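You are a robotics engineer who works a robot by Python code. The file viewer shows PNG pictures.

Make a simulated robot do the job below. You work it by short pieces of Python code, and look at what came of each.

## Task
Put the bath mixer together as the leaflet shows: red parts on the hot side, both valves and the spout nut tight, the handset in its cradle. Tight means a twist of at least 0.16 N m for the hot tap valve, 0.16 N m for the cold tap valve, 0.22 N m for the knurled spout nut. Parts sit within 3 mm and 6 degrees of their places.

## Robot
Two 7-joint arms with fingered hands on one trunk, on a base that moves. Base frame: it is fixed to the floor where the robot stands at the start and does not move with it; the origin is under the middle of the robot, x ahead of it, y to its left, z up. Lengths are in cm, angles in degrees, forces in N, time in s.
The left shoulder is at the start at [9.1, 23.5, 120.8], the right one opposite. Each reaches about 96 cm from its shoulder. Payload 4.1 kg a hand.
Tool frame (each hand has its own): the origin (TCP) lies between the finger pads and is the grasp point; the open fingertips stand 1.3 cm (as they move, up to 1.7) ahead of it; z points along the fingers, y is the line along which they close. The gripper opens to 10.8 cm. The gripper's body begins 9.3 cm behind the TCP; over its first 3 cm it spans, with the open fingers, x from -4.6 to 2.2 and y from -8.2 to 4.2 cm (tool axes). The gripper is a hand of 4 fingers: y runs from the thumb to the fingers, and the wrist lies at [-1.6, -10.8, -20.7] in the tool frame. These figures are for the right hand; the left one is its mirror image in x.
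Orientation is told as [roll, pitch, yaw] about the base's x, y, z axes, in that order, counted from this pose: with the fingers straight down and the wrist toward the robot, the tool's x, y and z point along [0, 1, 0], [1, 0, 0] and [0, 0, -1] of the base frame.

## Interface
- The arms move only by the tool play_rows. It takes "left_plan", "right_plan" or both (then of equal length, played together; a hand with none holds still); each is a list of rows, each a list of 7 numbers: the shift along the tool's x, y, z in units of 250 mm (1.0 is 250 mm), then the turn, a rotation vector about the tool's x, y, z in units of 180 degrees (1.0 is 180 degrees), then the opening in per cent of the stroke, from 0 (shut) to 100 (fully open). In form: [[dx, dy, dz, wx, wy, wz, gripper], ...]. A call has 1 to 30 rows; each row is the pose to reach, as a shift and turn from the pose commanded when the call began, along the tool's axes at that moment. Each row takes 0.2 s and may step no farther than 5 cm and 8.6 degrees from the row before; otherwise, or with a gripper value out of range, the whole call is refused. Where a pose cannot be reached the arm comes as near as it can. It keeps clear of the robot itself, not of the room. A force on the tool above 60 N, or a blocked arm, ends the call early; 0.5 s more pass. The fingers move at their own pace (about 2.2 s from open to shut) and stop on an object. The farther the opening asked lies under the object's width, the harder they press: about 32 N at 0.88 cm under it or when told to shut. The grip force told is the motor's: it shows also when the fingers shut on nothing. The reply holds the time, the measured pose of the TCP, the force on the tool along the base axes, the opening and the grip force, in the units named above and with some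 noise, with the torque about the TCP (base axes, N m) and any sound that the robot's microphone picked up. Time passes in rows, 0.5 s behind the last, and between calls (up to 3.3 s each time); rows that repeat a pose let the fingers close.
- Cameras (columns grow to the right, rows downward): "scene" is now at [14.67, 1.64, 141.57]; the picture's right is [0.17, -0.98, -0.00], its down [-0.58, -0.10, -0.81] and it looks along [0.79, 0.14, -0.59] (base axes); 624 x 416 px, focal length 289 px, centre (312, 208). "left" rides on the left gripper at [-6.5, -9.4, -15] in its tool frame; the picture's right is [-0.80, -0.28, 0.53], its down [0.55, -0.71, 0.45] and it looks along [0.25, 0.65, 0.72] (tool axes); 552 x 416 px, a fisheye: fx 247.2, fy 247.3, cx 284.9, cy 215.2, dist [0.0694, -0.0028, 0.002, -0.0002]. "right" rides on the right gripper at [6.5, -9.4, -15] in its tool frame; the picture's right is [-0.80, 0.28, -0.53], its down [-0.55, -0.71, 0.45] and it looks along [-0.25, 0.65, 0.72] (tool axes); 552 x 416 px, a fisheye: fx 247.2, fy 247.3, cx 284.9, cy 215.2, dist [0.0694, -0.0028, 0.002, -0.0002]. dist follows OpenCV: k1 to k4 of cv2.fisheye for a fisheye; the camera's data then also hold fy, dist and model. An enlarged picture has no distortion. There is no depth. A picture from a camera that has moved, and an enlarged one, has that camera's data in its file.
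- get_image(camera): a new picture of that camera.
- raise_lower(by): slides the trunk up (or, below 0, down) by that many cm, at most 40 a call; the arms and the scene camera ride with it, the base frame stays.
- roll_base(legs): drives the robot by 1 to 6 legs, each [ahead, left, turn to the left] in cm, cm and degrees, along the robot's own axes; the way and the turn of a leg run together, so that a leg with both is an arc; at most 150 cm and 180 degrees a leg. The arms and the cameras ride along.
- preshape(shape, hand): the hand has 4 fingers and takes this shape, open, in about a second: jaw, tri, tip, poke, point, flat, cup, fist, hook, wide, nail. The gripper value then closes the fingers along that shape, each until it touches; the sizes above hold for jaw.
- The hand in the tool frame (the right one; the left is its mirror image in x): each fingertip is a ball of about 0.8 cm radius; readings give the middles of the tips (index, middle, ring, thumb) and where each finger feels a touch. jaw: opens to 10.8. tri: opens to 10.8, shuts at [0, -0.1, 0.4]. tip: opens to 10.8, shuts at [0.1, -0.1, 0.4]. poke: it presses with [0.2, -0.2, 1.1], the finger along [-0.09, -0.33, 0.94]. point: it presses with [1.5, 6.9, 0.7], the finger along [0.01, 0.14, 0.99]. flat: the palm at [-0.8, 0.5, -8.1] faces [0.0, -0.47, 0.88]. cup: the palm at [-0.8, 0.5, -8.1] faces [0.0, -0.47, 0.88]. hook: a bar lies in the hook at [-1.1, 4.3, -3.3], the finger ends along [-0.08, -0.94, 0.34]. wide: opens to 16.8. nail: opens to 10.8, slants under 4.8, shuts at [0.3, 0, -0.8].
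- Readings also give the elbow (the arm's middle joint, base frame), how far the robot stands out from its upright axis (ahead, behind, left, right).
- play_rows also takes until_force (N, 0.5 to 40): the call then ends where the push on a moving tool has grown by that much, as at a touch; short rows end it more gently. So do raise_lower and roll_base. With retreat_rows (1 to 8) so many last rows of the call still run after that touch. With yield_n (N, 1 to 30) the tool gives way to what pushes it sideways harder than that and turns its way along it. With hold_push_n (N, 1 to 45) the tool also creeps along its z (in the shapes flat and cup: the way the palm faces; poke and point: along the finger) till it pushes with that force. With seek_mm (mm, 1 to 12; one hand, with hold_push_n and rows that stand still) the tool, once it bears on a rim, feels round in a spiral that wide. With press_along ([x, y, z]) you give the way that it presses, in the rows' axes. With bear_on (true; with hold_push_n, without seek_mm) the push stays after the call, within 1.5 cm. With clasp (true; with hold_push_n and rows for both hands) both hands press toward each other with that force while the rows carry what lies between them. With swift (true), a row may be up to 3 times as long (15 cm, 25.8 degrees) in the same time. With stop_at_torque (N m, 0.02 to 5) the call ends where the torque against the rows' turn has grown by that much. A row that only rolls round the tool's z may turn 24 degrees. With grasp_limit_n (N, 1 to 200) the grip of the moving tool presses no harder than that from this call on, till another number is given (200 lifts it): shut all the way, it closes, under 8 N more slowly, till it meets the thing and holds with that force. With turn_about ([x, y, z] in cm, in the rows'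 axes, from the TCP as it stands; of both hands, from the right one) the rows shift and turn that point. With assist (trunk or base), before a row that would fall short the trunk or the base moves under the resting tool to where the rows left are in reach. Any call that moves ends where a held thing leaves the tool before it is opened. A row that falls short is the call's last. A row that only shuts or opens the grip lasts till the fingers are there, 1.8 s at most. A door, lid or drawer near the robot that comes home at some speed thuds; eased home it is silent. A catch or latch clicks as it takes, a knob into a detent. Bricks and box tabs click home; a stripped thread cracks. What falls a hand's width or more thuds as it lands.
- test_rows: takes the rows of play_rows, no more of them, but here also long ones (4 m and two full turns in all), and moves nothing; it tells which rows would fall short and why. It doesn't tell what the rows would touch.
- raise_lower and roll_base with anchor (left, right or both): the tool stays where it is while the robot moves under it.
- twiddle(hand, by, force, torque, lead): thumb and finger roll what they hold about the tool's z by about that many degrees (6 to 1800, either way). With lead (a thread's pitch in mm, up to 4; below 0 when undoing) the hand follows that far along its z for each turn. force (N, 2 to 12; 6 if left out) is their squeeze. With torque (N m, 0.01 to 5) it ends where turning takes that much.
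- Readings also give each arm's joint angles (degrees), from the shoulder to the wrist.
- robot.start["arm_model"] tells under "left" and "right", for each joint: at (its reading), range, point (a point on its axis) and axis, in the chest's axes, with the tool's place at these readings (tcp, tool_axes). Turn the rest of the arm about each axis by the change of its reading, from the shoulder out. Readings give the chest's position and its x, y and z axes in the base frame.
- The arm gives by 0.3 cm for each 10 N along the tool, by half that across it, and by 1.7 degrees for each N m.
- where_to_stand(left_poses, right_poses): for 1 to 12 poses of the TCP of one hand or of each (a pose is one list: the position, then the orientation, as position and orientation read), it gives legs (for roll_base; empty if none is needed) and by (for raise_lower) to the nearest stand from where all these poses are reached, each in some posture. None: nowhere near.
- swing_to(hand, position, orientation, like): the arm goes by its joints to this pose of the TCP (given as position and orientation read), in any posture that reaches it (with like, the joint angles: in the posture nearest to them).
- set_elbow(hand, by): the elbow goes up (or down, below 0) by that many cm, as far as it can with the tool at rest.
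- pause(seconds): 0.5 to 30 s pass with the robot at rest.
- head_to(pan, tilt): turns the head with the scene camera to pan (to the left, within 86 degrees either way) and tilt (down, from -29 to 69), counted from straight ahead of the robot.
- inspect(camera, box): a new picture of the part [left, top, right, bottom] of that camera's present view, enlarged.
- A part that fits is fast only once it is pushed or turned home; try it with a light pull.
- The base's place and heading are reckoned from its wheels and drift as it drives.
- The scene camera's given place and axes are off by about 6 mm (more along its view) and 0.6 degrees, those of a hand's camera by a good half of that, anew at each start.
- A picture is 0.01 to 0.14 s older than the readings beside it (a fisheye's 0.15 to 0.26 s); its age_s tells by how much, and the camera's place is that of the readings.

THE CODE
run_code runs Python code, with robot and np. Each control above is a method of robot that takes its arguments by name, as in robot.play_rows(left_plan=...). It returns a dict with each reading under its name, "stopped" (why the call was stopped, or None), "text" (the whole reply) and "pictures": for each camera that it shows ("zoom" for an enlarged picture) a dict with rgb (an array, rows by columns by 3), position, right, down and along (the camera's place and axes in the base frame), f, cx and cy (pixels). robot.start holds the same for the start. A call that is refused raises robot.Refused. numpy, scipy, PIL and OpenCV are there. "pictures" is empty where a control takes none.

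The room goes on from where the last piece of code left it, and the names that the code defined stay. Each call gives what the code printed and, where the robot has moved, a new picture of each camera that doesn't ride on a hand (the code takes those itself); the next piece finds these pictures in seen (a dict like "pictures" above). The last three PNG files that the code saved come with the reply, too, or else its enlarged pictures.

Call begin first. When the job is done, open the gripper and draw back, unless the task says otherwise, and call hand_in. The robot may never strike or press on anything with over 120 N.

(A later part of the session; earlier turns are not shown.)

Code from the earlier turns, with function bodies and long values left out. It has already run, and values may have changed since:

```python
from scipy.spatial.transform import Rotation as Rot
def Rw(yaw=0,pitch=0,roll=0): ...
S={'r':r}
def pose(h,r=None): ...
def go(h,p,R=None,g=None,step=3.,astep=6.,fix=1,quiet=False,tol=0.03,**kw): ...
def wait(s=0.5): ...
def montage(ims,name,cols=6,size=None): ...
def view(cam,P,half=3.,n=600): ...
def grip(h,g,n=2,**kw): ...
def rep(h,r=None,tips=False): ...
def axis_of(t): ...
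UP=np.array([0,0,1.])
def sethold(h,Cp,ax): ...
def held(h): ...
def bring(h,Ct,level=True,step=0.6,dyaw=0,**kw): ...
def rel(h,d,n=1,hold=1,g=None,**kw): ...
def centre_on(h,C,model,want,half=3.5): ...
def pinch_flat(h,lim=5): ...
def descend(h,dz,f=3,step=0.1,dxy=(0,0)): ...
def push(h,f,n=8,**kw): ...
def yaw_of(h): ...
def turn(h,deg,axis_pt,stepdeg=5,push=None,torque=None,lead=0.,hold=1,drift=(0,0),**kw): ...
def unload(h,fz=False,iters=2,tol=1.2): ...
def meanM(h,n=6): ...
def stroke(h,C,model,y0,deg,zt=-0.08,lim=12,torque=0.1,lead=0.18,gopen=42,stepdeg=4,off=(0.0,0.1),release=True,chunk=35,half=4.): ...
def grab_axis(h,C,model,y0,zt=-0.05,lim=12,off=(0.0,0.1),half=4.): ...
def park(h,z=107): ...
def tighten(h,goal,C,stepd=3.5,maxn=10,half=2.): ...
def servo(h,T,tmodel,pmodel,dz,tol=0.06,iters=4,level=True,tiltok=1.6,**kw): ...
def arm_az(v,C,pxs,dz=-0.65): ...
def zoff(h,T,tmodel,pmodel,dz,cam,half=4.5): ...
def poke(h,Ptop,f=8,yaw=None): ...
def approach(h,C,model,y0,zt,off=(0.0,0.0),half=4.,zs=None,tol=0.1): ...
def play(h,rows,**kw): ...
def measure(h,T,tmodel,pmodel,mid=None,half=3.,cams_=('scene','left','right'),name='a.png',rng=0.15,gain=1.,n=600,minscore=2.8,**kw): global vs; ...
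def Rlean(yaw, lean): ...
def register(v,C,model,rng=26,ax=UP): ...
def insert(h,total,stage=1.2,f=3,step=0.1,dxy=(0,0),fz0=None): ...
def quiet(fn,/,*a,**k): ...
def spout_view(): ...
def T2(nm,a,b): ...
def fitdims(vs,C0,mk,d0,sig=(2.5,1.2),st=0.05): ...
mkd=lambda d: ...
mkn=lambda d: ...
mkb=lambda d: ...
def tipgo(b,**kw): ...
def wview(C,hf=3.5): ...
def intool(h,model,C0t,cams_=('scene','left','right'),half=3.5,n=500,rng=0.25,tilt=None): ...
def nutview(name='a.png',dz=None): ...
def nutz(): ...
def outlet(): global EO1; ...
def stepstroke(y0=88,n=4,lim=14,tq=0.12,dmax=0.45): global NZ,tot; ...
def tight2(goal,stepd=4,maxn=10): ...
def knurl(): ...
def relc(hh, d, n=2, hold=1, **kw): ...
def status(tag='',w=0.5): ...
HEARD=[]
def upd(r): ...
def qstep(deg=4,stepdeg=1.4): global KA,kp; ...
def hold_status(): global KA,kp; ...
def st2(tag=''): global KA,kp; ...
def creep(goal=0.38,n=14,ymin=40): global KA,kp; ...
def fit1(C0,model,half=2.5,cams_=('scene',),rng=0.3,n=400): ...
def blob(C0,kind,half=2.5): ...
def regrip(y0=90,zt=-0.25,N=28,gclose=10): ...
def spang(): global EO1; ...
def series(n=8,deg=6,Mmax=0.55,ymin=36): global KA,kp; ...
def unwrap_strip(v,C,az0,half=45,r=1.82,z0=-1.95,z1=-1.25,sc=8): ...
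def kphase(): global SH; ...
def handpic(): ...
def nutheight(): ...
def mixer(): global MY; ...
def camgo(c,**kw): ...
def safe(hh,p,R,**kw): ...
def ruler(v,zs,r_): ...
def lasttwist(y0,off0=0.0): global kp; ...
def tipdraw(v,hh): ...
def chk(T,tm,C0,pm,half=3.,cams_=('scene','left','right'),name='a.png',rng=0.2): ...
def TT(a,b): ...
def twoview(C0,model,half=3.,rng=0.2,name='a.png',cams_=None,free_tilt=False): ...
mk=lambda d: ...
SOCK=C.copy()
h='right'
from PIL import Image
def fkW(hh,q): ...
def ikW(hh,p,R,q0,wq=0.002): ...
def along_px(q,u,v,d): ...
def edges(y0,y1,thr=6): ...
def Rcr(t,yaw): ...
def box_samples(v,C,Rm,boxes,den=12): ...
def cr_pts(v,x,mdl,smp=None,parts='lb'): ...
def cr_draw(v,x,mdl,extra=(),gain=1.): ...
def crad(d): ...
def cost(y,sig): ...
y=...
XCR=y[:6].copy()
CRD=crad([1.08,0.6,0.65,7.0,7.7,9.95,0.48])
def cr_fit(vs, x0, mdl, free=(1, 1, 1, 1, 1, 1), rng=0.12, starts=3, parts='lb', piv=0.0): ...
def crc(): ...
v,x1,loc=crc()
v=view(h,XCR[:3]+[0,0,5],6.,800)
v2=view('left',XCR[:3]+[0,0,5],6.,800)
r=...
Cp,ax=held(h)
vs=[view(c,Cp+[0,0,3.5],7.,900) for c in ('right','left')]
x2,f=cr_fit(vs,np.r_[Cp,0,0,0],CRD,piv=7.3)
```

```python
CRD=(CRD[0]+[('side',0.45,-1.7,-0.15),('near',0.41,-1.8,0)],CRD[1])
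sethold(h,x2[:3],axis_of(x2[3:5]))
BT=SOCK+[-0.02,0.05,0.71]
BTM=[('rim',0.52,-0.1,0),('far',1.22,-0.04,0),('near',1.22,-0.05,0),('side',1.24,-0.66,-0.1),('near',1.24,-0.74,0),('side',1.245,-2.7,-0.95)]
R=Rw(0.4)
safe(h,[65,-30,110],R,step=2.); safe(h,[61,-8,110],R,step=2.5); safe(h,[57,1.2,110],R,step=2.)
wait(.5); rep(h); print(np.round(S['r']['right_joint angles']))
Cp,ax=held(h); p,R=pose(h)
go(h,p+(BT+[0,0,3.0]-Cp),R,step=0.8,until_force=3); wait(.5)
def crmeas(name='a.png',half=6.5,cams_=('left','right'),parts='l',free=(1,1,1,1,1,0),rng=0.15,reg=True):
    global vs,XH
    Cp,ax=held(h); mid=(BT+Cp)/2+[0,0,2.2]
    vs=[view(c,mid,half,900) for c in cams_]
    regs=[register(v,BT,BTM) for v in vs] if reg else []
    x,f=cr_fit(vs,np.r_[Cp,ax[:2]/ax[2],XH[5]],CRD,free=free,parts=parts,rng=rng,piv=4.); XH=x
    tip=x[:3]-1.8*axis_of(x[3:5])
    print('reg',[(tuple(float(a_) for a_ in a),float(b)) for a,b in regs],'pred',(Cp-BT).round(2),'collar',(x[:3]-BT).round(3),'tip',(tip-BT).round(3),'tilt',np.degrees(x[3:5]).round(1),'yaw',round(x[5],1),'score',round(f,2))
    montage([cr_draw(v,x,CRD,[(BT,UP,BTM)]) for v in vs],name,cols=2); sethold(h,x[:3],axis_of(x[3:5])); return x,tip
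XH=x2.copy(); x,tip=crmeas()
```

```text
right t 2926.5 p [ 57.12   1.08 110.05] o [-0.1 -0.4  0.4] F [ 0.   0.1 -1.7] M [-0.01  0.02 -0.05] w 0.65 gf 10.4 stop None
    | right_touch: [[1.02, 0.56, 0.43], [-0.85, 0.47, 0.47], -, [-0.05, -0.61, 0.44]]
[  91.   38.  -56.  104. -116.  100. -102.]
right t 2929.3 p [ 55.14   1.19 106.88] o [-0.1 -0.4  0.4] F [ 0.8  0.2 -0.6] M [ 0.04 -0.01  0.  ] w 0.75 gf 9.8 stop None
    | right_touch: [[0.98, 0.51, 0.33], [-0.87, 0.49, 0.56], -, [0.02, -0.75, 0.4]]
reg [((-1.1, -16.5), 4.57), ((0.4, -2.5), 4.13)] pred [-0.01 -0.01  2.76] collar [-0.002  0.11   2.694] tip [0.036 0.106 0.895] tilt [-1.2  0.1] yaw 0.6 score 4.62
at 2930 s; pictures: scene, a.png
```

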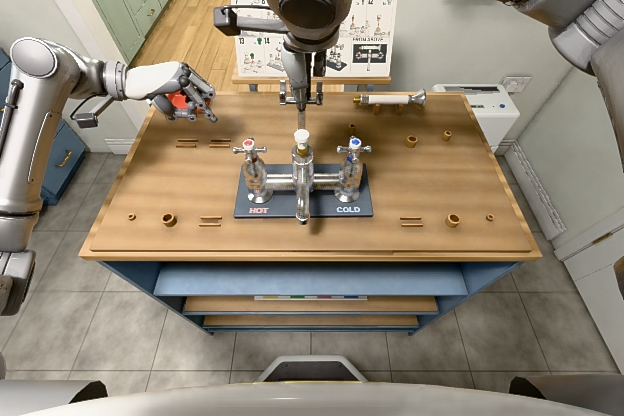

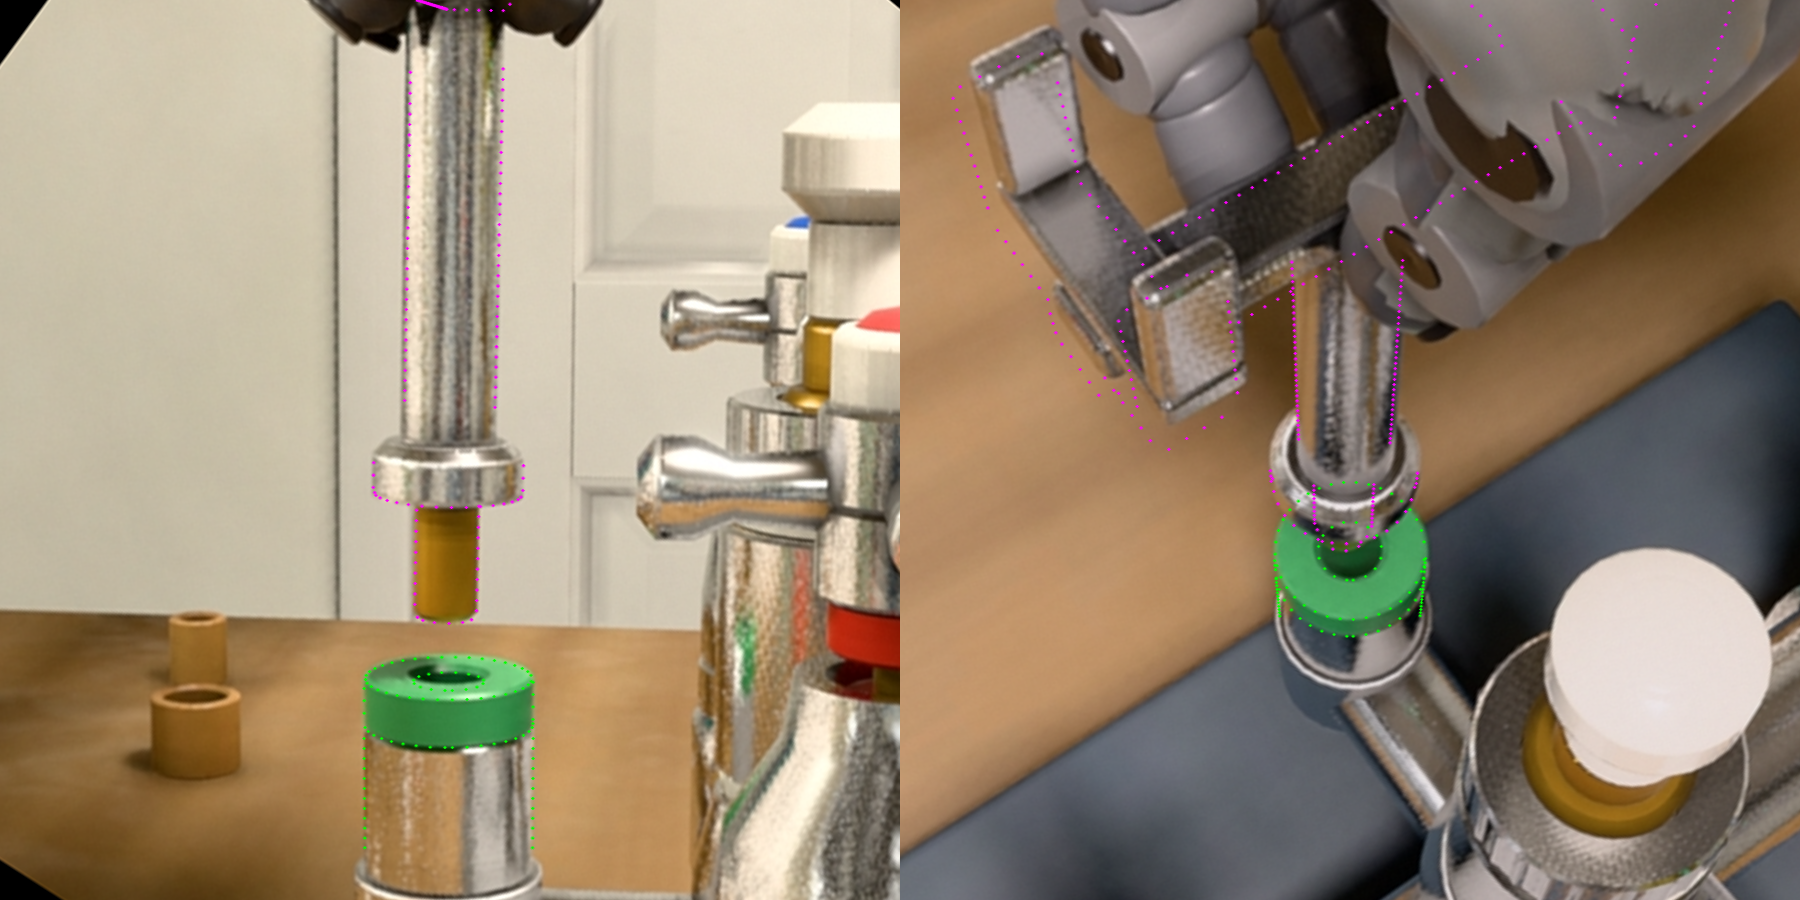

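```python
def crmeas(name='a.png',half=8.,cams_=('left','right'),parts='lb',free=(1,1,1,1,1,1),rng=0.2,scene=True):
    global vs,XH
    Cp,ax=held(h); mid=Cp+[0,0,3.]
    vs=[view(c,mid,half,900) for c in cams_]
    regs=[register(v,BT,BTM) for v in vs]
    x,f=cr_fit(vs,np.r_[Cp,ax[:2]/ax[2],XH[5]],CRD,free=free,parts=parts,rng=rng,piv=2.,starts=5); XH=x
    tip=x[:3]-1.8*axis_of(x[3:5])
    print('reg',[(tuple(float(a_) for a_ in a),float(b)) for a,b in regs],'pred',(Cp-BT).round(2),'collar',(x[:3]-BT).round(3),'tip',(tip-BT).round(3),'tilt',np.degrees(x[3:5]).round(1),'yaw',round(x[5],1),'score',round(f,2))
    montage([cr_draw(v,x,CRD,[(BT,UP,BTM)]) for v in vs],name,cols=2); sethold(h,x[:3],axis_of(x[3:5]))
    if scene:
        v=view('scene',Cp+[0,0,5],7.,900); Image.fromarray(cr_draw(v,x,CRD)).save('b.png')
    return x,tip
x,tip=crmeas()
```

```text
reg [((-1.3, -14.5), 4.51), ((2.8, -1.3), 4.01)] pred [-0.    0.11  2.69] collar [0.027 0.165 2.712] tip [0.046 0.2   0.913] tilt [-0.6 -1.1] yaw 0.7 score 3.55
at 2930 s; pictures: a.png, b.png
```

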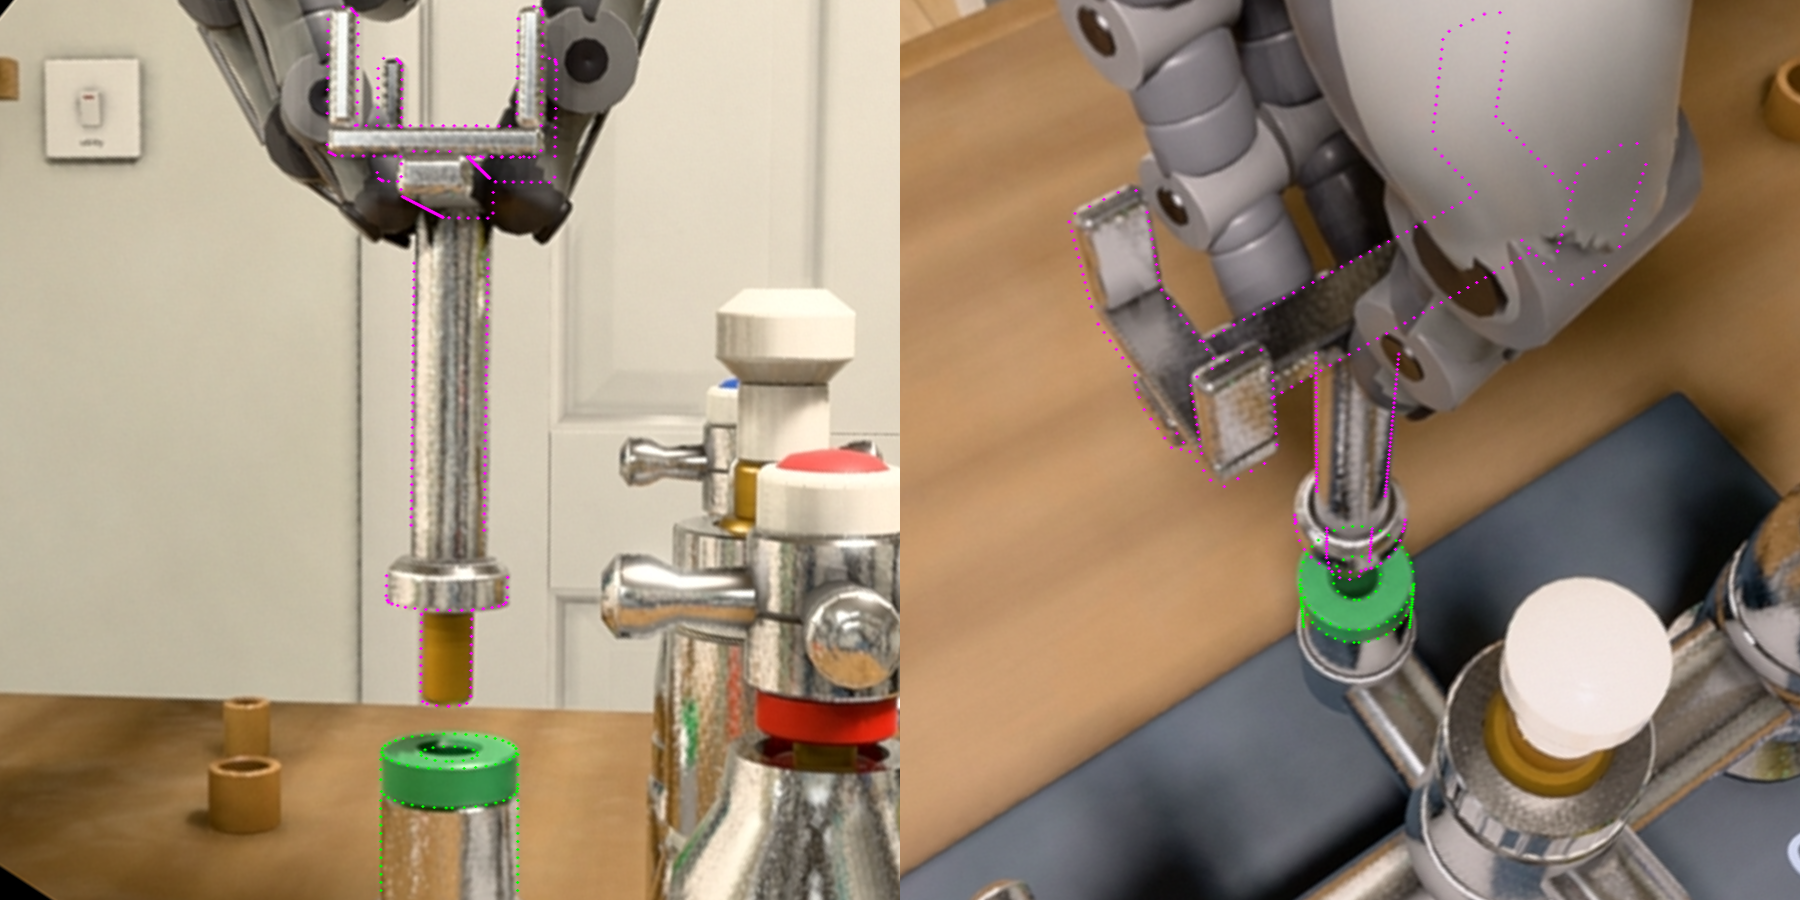

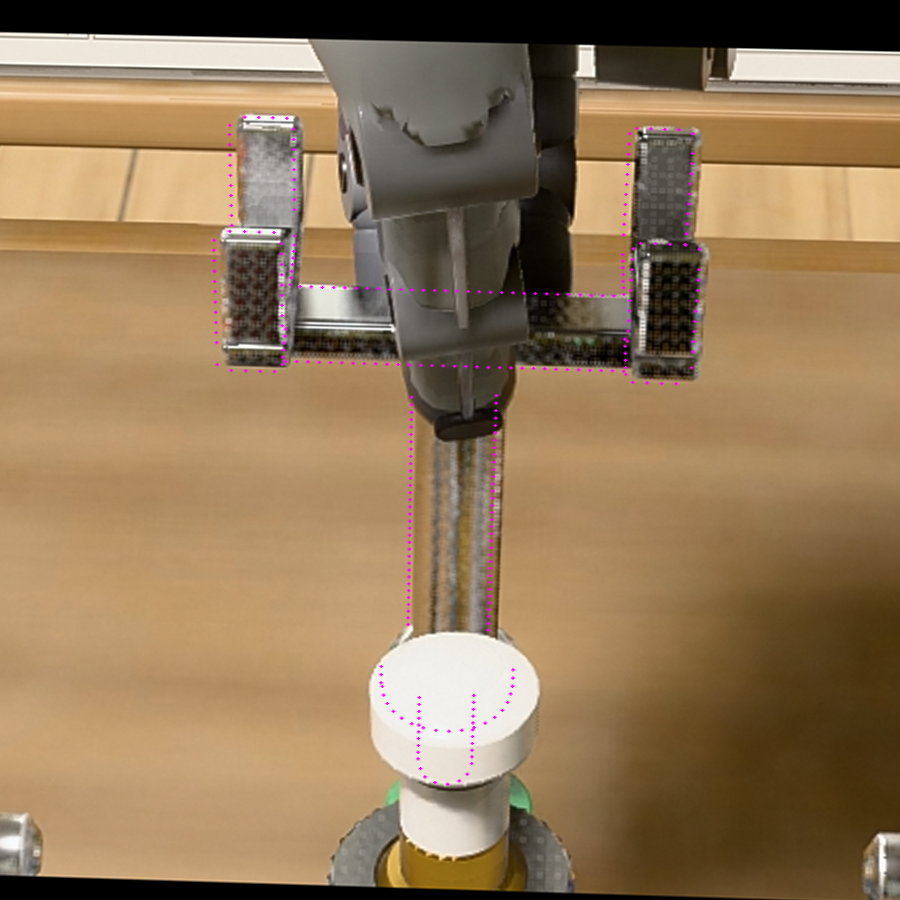

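```python
bring(h,BT+[0,0,2.2],quiet=True,until_force=3); wait(.5); rep(h)
x,tip=crmeas(scene=False)
for i in range(3):
    d=BT-tip; d[2]=0
    if np.linalg.norm(d)<0.06: break
    rel(h,d*0.7,until_force=3); wait(.5); x,tip=crmeas(scene=False)
v=view('scene',BT+[0,0,3],4.,800); Image.fromarray(cr_draw(v,x,CRD,[(BT,UP,BTM)])).save('b.png')
```

```text
right t 2931.0 p [ 55.06   1.31 106.41] o [-1.1  0.4  0.5] F [ 0.1 -0.2 -1.2] M [-0.02  0.01  0.07] w 0.69 gf 10.4 stop None
    | right_touch: [[0.97, 0.55, 0.43], [-0.94, 0.53, 0.5], -, [0.08, -0.69, 0.38]]
reg [((-1.3, -13.6), 4.55), ((2.2, -4.4), 3.88)] pred [-0.16  0.15  2.24] collar [0.041 0.148 2.199] tip [0.058 0.16  0.399] tilt [-0.5 -0.4] yaw 0.8 score 3.62
reg [((-1.1, -14.0), 4.6), ((3.5, 0.4), 3.92)] pred [0.12 0.07 2.28] collar [-0.004  0.048  2.168] tip [0.004 0.064 0.368] tilt [-0.3 -0.5] yaw 0.7 score 3.61
reg [((-1.0, -13.9), 4.55), ((3.2, 0.3), 4.01)] pred [-0.    0.05  2.17] collar [-0.01   0.038  2.167] tip [-0.001  0.049  0.367] tilt [-0.3 -0.3] yaw 1.1 score 3.66
at 2934 s; pictures: scene, a.png, b.png
```

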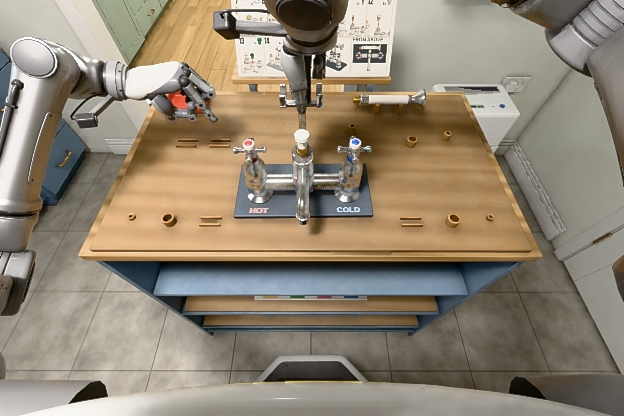

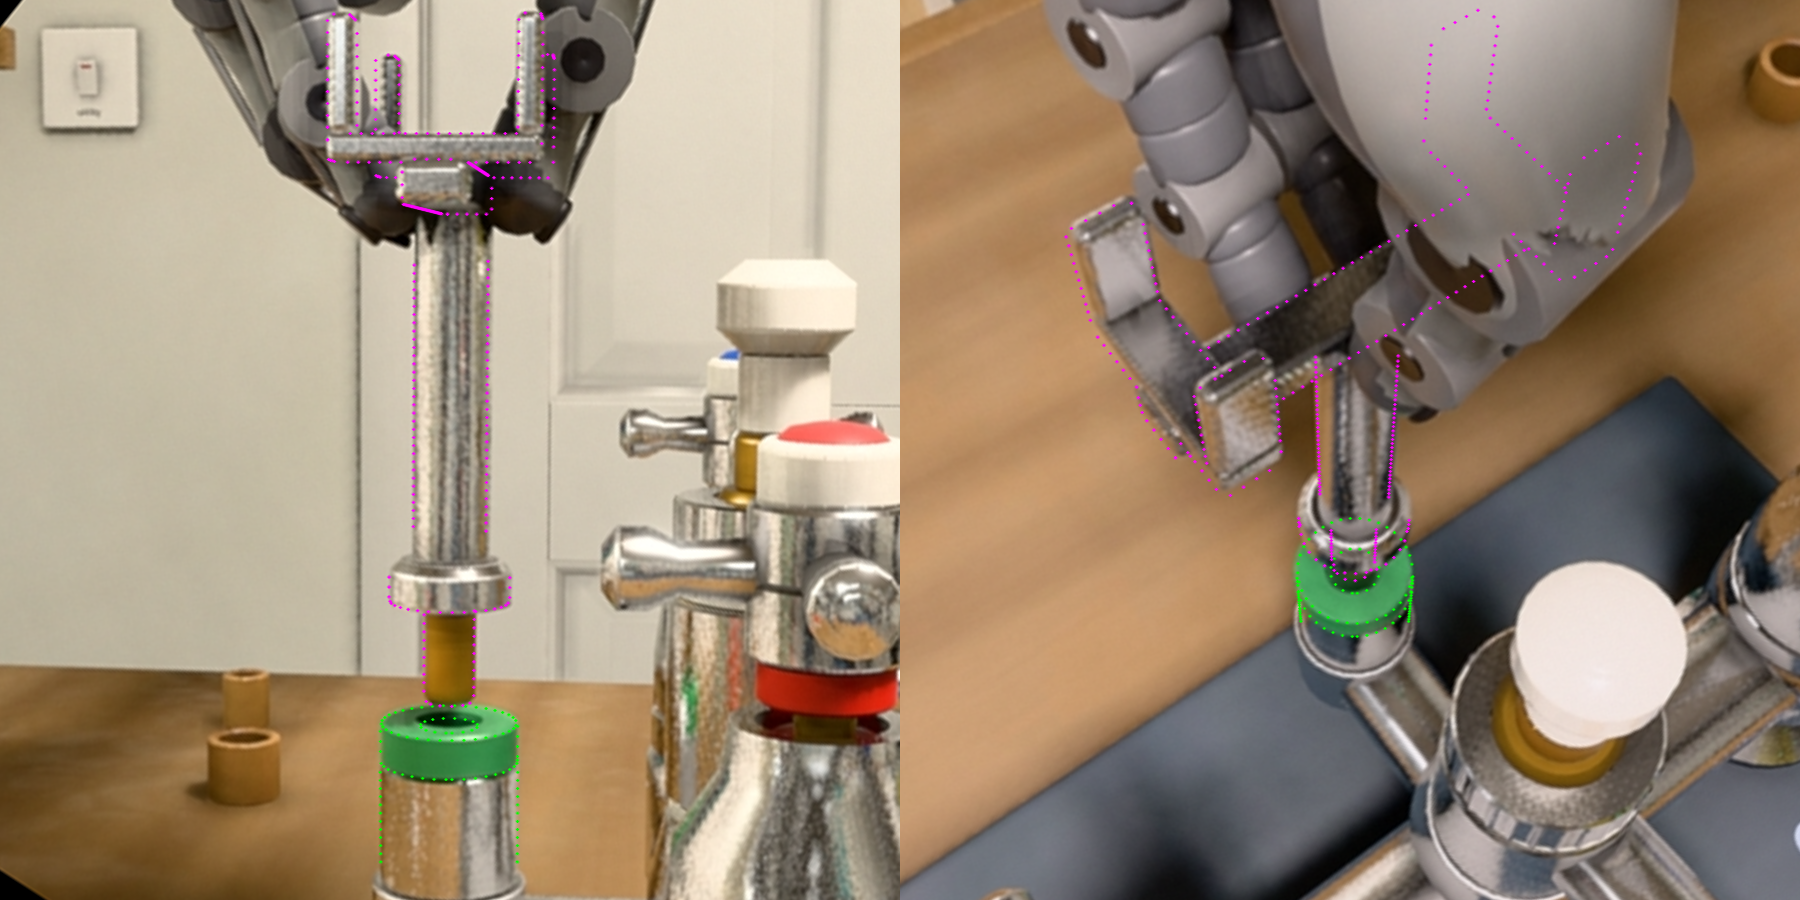

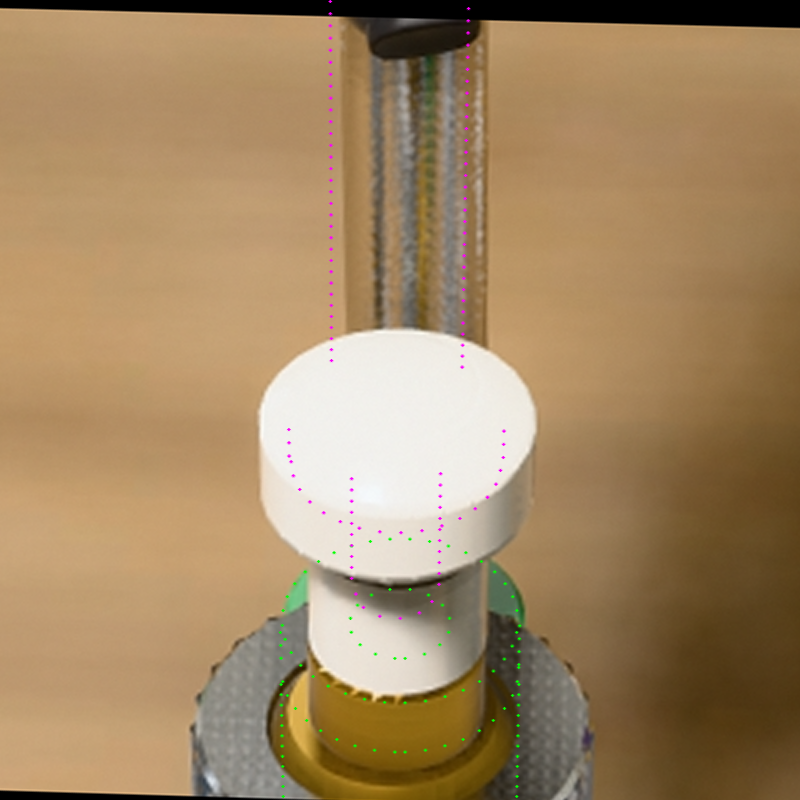

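```python
insert(h,2.3,stage=0.9,f=2.5)
x,tip=crmeas(scene=True)
```

```text
down 0.4 F [-0.  -0.2  0.3] stop []
down 0.42 F [-0.  -0.2  1. ] stop []
right t 2938.2 p [ 55.02   1.12 106.07] o [-1.1  0.5  0.5] F [-0.  -0.2  1. ] M [0. 0. 0.] w 0.74 gf 10.3 stop None
    | right_touch: [[1.03, 0.54, 0.41], [-0.94, 0.45, 0.45], -, [0.0, -0.76, 0.44]]
reg [((-1.1, -11.8), 4.37), ((3.3, 3.4), 3.78)] pred [-0.13 -0.08  1.75] collar [-0.066 -0.172  1.852] tip [-0.069 -0.211  0.052] tilt [0.1 1.3] yaw 0.1 score 3.64
at 2938 s; pictures: scene, a.png, b.png
```

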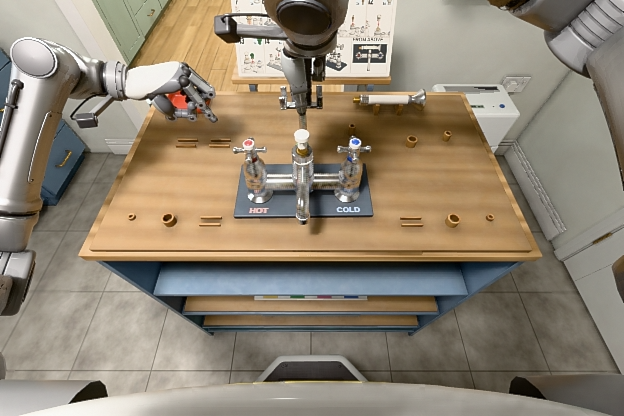

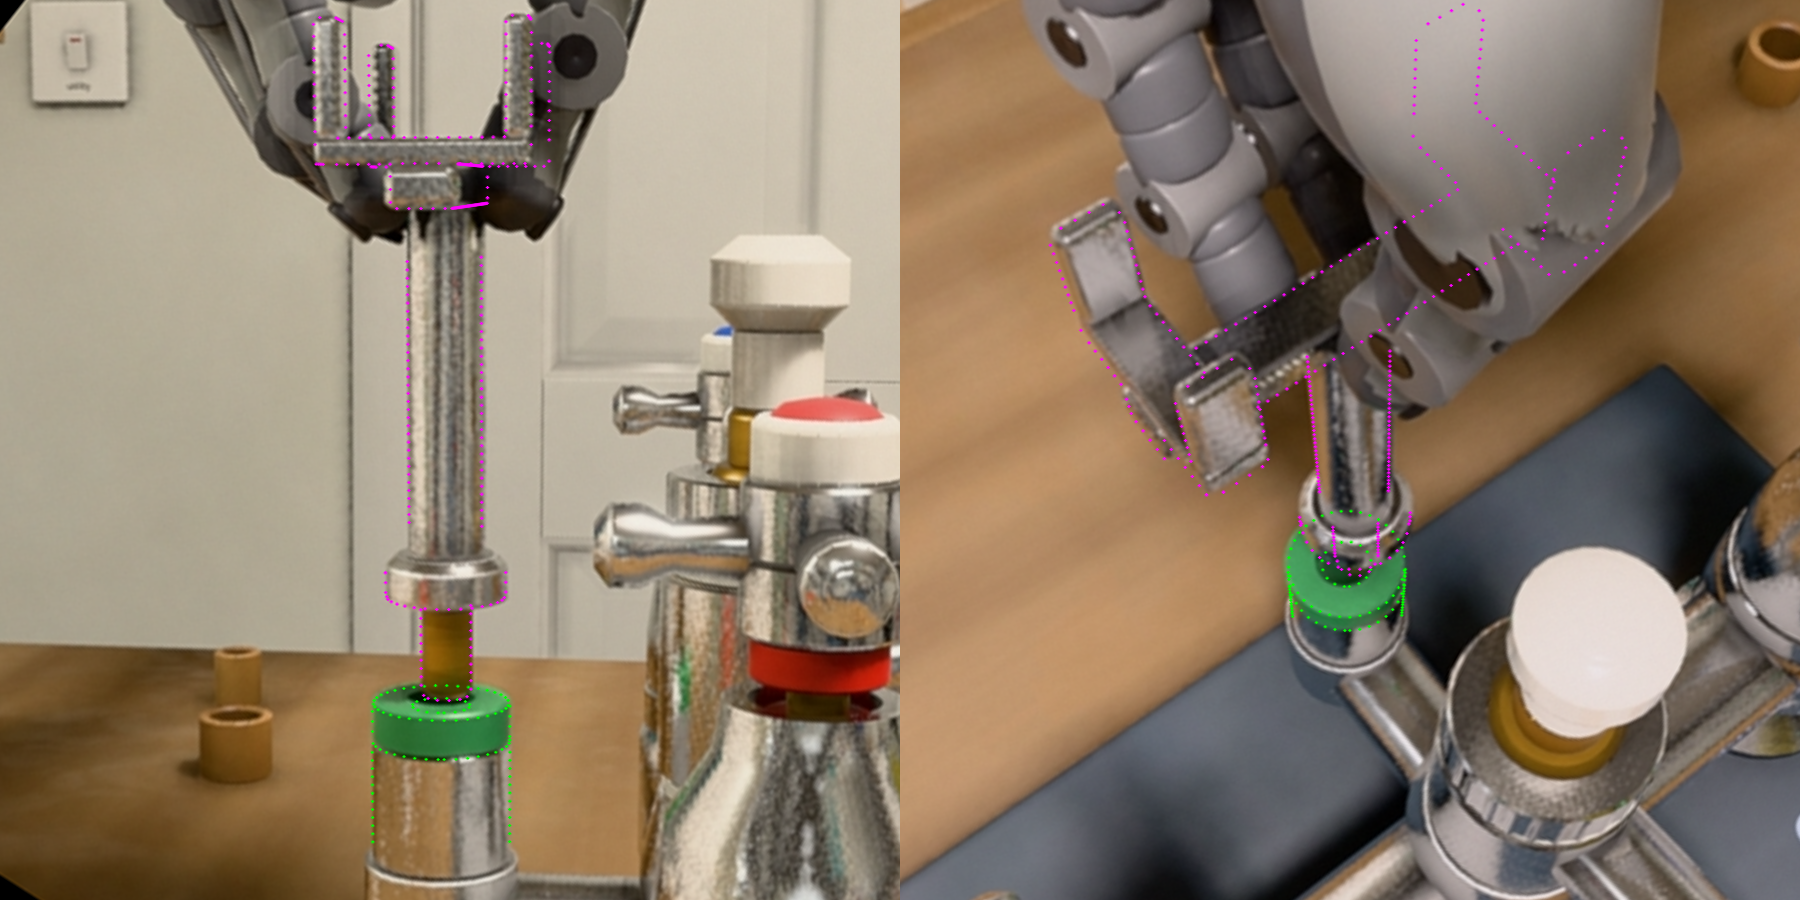

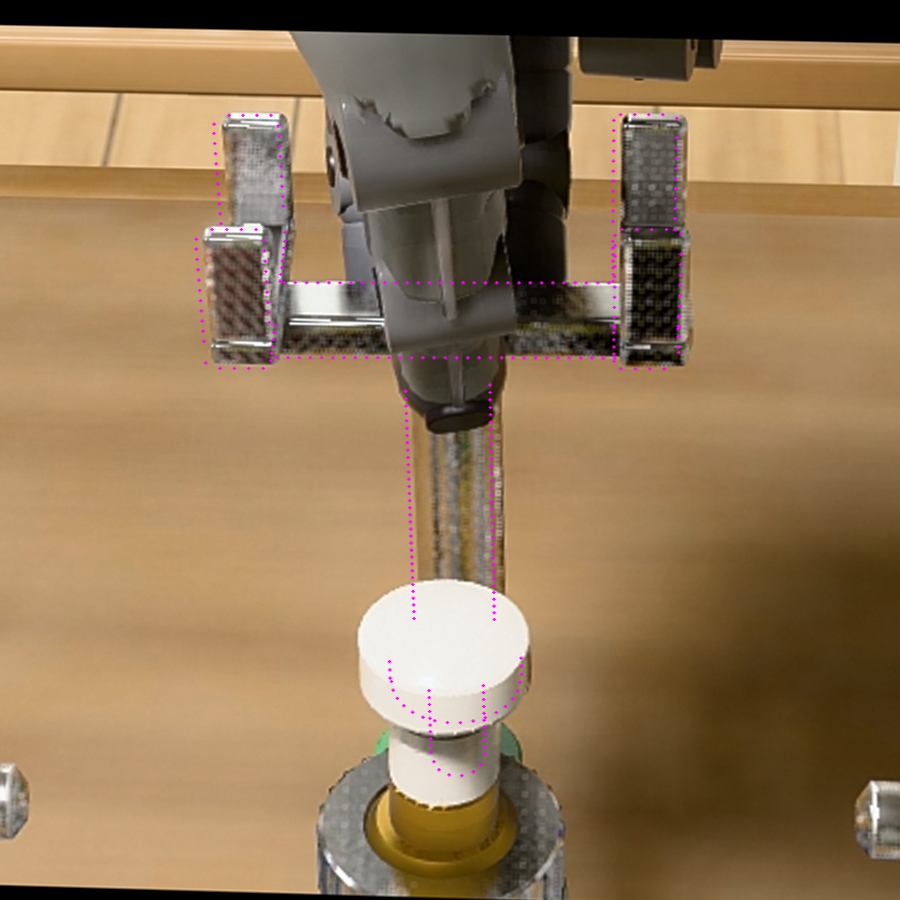

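```python
rel(h,[0,0,0.2]); wait(.4)
x,tip=crmeas(scene=False)
bring(h,BT+[0,0.04,2.02],quiet=True,until_force=3); wait(.5); rep(h)
x,tip=crmeas(scene=False)
for i in range(3):
    d=BT+[0,0.05,0]-tip; d[2]=0
    if np.linalg.norm(d)<0.06: break
    rel(h,d*0.7,until_force=3); wait(.5); x,tip=crmeas(scene=False)
v=view('scene',BT+[0,0,3],4.,800); Image.fromarray(cr_draw(v,x,CRD,[(BT,UP,BTM)])).save('b.png')
```

```text
Traceback (most recent call last):
  File "code246", line 1, in <module>
    rel(h,[0,0,0.2]); wait(.4)
                      ~~~~^^^^
  File "code11", line 55, in wait
    def wait(s=0.5): return upd(robot.pause(seconds=s))
                                ~~~~~~~~~~~^^^^^^^^^^^
Refused: 0.4 is not a number from 0.5 to 30
at 2939 s; pictures: scene
```

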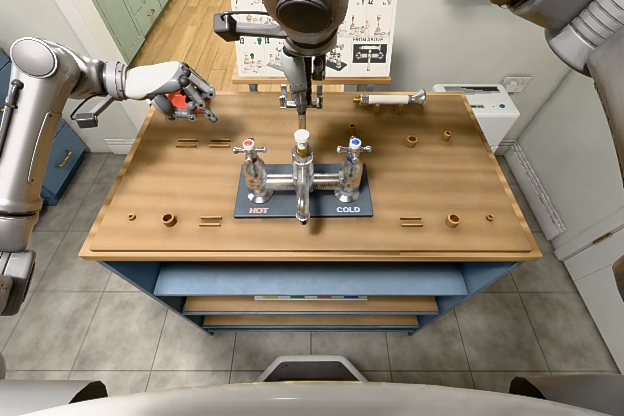

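```python
wait(.5)
x,tip=crmeas(scene=False)
bring(h,BT+[0,0.04,2.02],quiet=True,until_force=3); wait(.5); rep(h)
x,tip=crmeas(scene=False)
for i in range(3):
    d=BT+[0,0.05,0]-tip; d[2]=0
    if np.linalg.norm(d)<0.06: break
    rel(h,d*0.7,until_force=3); wait(.5); x,tip=crmeas(scene=False)
v=view('scene',BT+[0,0,3],4.,800); Image.fromarray(cr_draw(v,x,CRD,[(BT,UP,BTM)])).save('b.png')
```

```text
reg [((-1.1, -12.5), 4.48), ((10.2, 5.1), 3.77)] pred [ 0.1  -0.22  1.93] collar [-0.062 -0.381  2.091] tip [-0.048 -0.448  0.293] tilt [-0.4  2.1] yaw -0.9 score 3.48
right t 2940.8 p [ 55.34   1.32 106.27] o [0.7 1.1 0.4] F [-0.   0.4 -1. ] M [-0.02  0.03  0.  ] w 0.73 gf 10.1 stop None
    | right_touch: [[0.96, 0.49, 0.39], [-0.97, 0.43, 0.49], -, [0.08, -0.67, 0.4]]
reg [((-1.0, -12.0), 4.43), ((-1.0, -5.5), 3.7)] pred [0.01 0.1  2.21] collar [0.001 0.336 1.992] tip [-0.013  0.398  0.193] tilt [ 0.5 -2. ] yaw -0.6 score 3.52
reg [((-0.8, -14.1), 4.56), ((2.9, 2.1), 3.84)] pred [-0.15  0.14  1.89] collar [0.075 0.12  1.903] tip [0.069 0.172 0.104] tilt [ 0.2 -1.6] yaw -0.4 score 3.66
reg [((-1.2, -12.5), 4.49), ((3.1, -4.1), 3.73)] pred [ 0.15 -0.15  1.92] collar [-0.013  0.033  1.906] tip [-0.025  0.096  0.107] tilt [ 0.4 -2. ] yaw -0.6 score 3.54
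at 2944 s; pictures: scene, a.png, b.png
```

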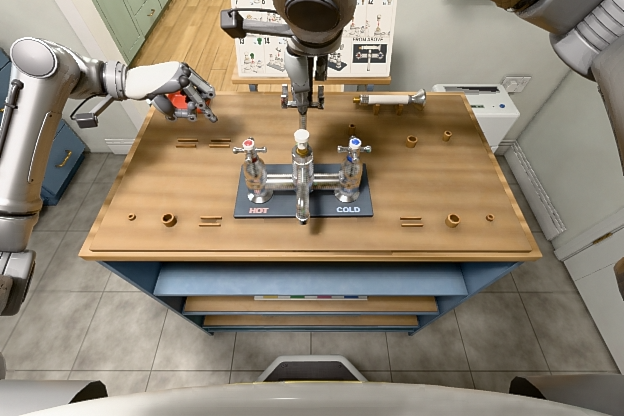

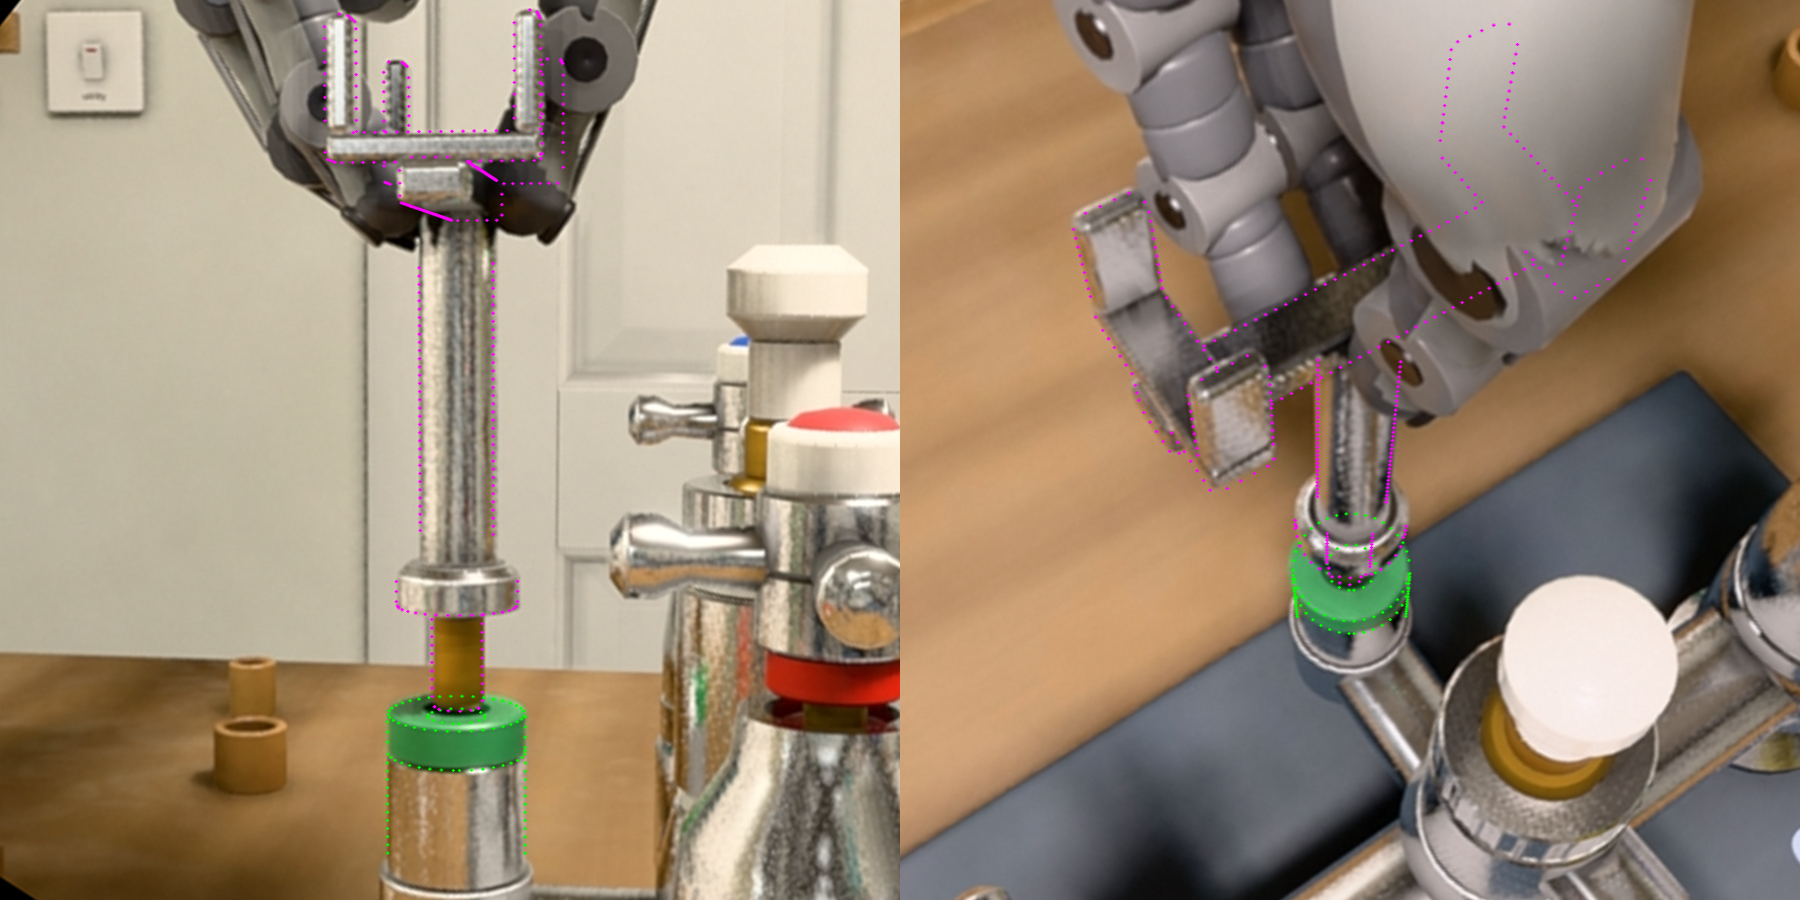

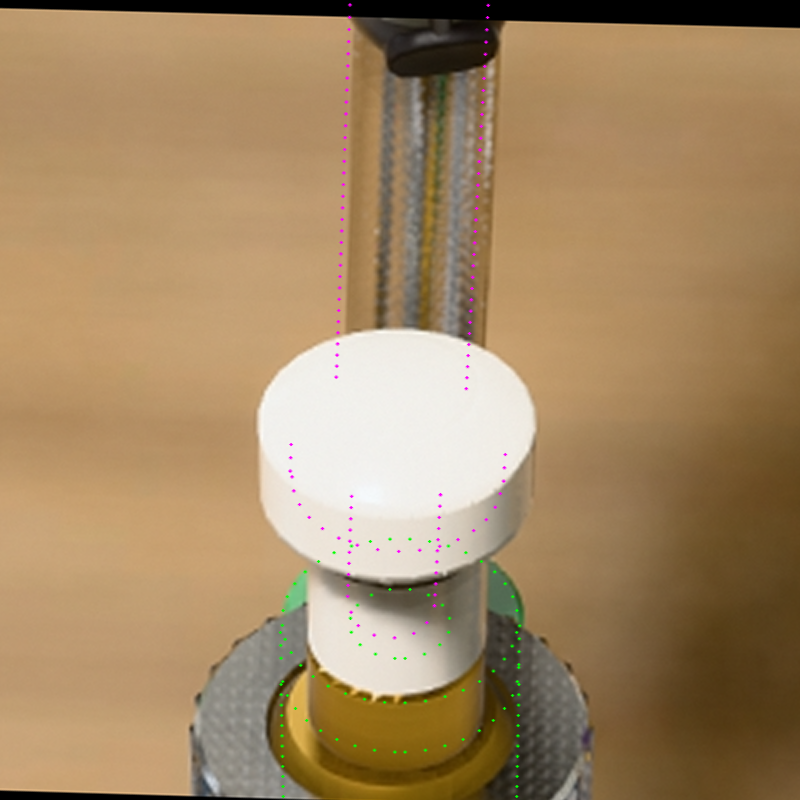

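```python
insert(h,0.75,stage=0.75,f=2.5)
x,tip=crmeas(scene=False)
```

```text
down 0.72 F [ 0.2  0.1 -1. ]  []
right t 2946.1 p [ 55.09   1.1  105.47] o [0.7 1.1 0.4] F [ 0.2  0.1 -1. ] M [-0.03 -0.04  0.02] w 0.65 gf 10.1 stop None
    | right_touch: [[0.91, 0.55, 0.36], [-0.82, 0.58, 0.48], -, [0.06, -0.77, 0.46]]
reg [((-0.3, -14.2), 4.45), ((0.2, 0.2), 3.53)] pred [-0.19  0.27  1.19] collar [-0.074  0.028  1.129] tip [-0.086  0.063 -0.67 ] tilt [ 0.4 -1.1] yaw -0.8 score 3.63
at 2946 s; pictures: scene, a.png
```

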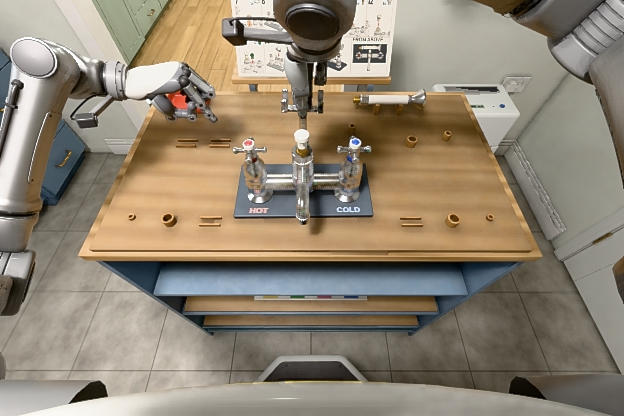

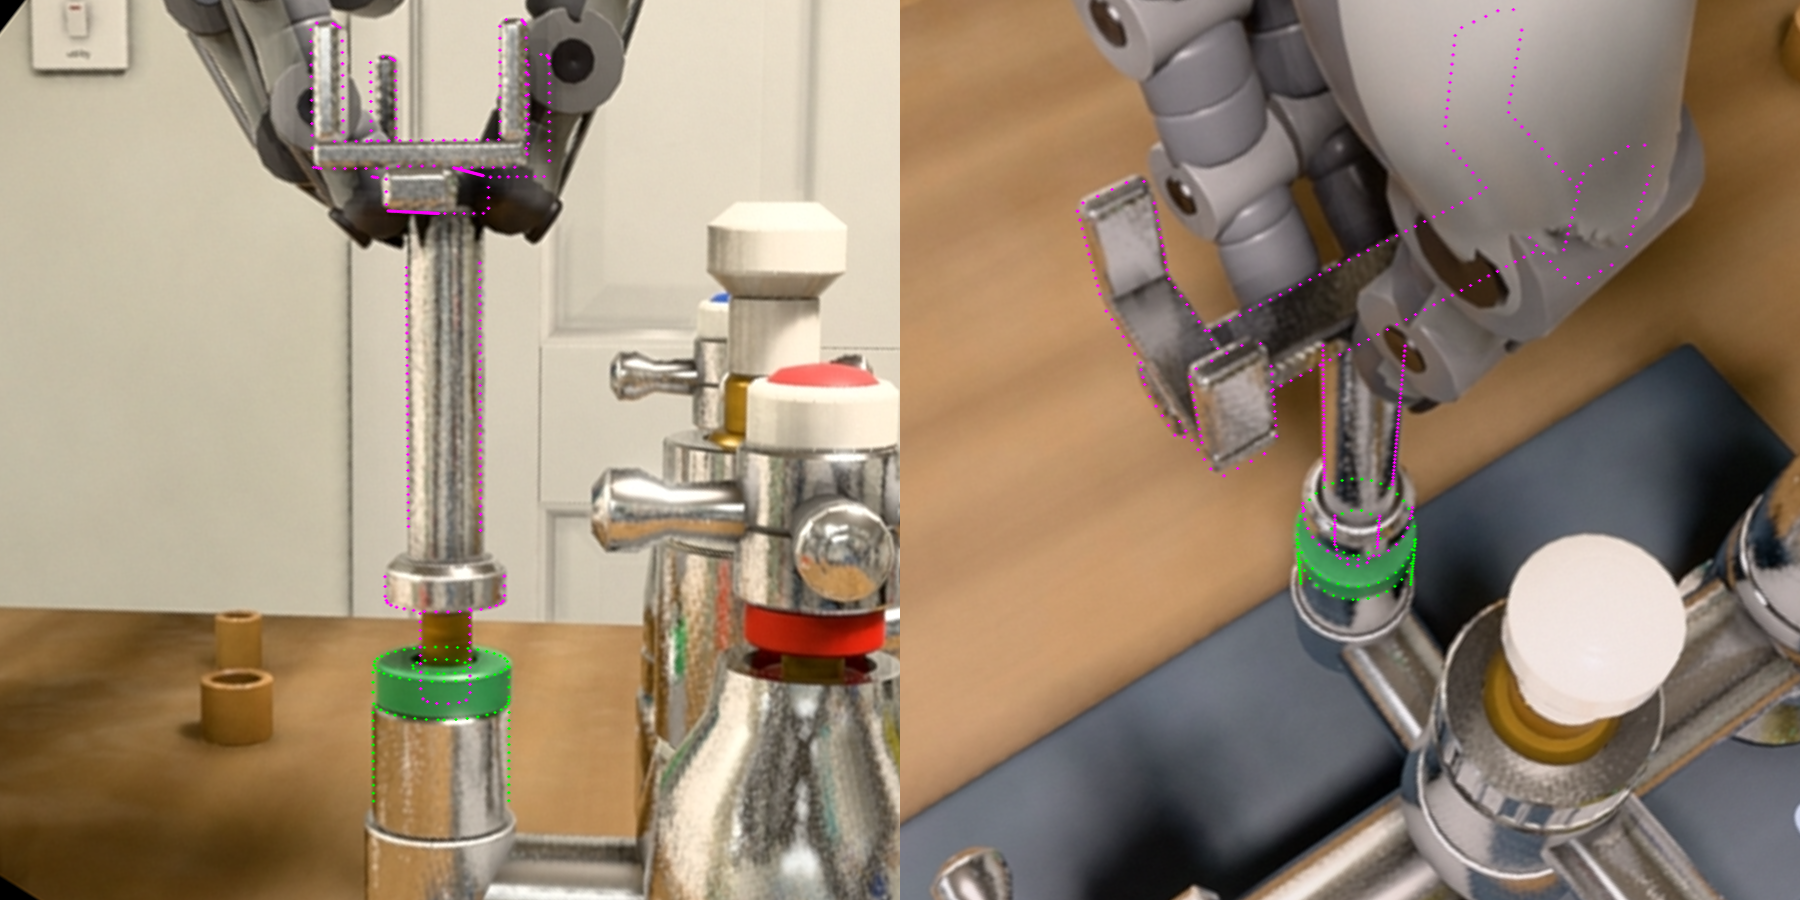

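```python
p,R=pose(h); go(h,p+[0,0.04,0],Rot.from_euler('z',1.0,degrees=True).as_matrix()@R,fix=0,quiet=True,until_force=3)
insert(h,1.4,stage=0.8,f=3)
x,tip=crmeas(scene=False)
r=push(h,5,n=8); print(HEARD[-2:])
x,tip=crmeas(scene=True)
```

```text
down 0.76 F [ 0.1 -0.  -0.9]  []
down 1.25 F [1.1 3.3 0.2] stop ['heard: snap']
down 1.27 F [0.3 2.5 1.8]  []
down 1.29 F [-0.5  0.9  4.3]  []
down 1.26 F [0.6 0.6 0.7] stop []
right t 2961.6 p [ 55.2    1.14 104.2 ] o [0.6 1.  0.8] F [0.6 0.6 0.7] M [ 0.    0.   -0.04] w 0.73 gf 10.0 stop None
    | right_touch: [[1.03, 0.51, 0.47], [-0.87, 0.43, 0.45], -, [0.04, -0.73, 0.23]]
reg [((-0.1, -13.9), 4.32), ((9.5, 0.5), 3.65)] pred [ 0.05  0.06 -0.14] collar [0.052 0.107 0.044] tip [ 0.061  0.118 -1.756] tilt [-0.3 -0.3] yaw -0.3 score 3.47
right t 2963.7 p [ 55.16   1.13 104.18] o [0.6 1.  0.8] F [ 1.  -0.8  3.9] M [-0.01  0.03 -0.02] w 0.63 gf 10.1 stop None
    | right_touch: [[1.05, 0.51, 0.4], [-0.94, 0.54, 0.54], -, [0.03, -0.69, 0.53]]
[(2759.0, 'heard: snap'), (2951.3, 'heard: snap')]
reg [((-0.0, -13.5), 4.33), ((8.3, 1.5), 3.69)] pred [0.01 0.09 0.02] collar [0.046 0.079 0.049] tip [ 0.053  0.09  -1.751] tilt [-0.2 -0.3] yaw -0.3 score 3.47
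at 2964 s; pictures: scene, a.png, b.png
```

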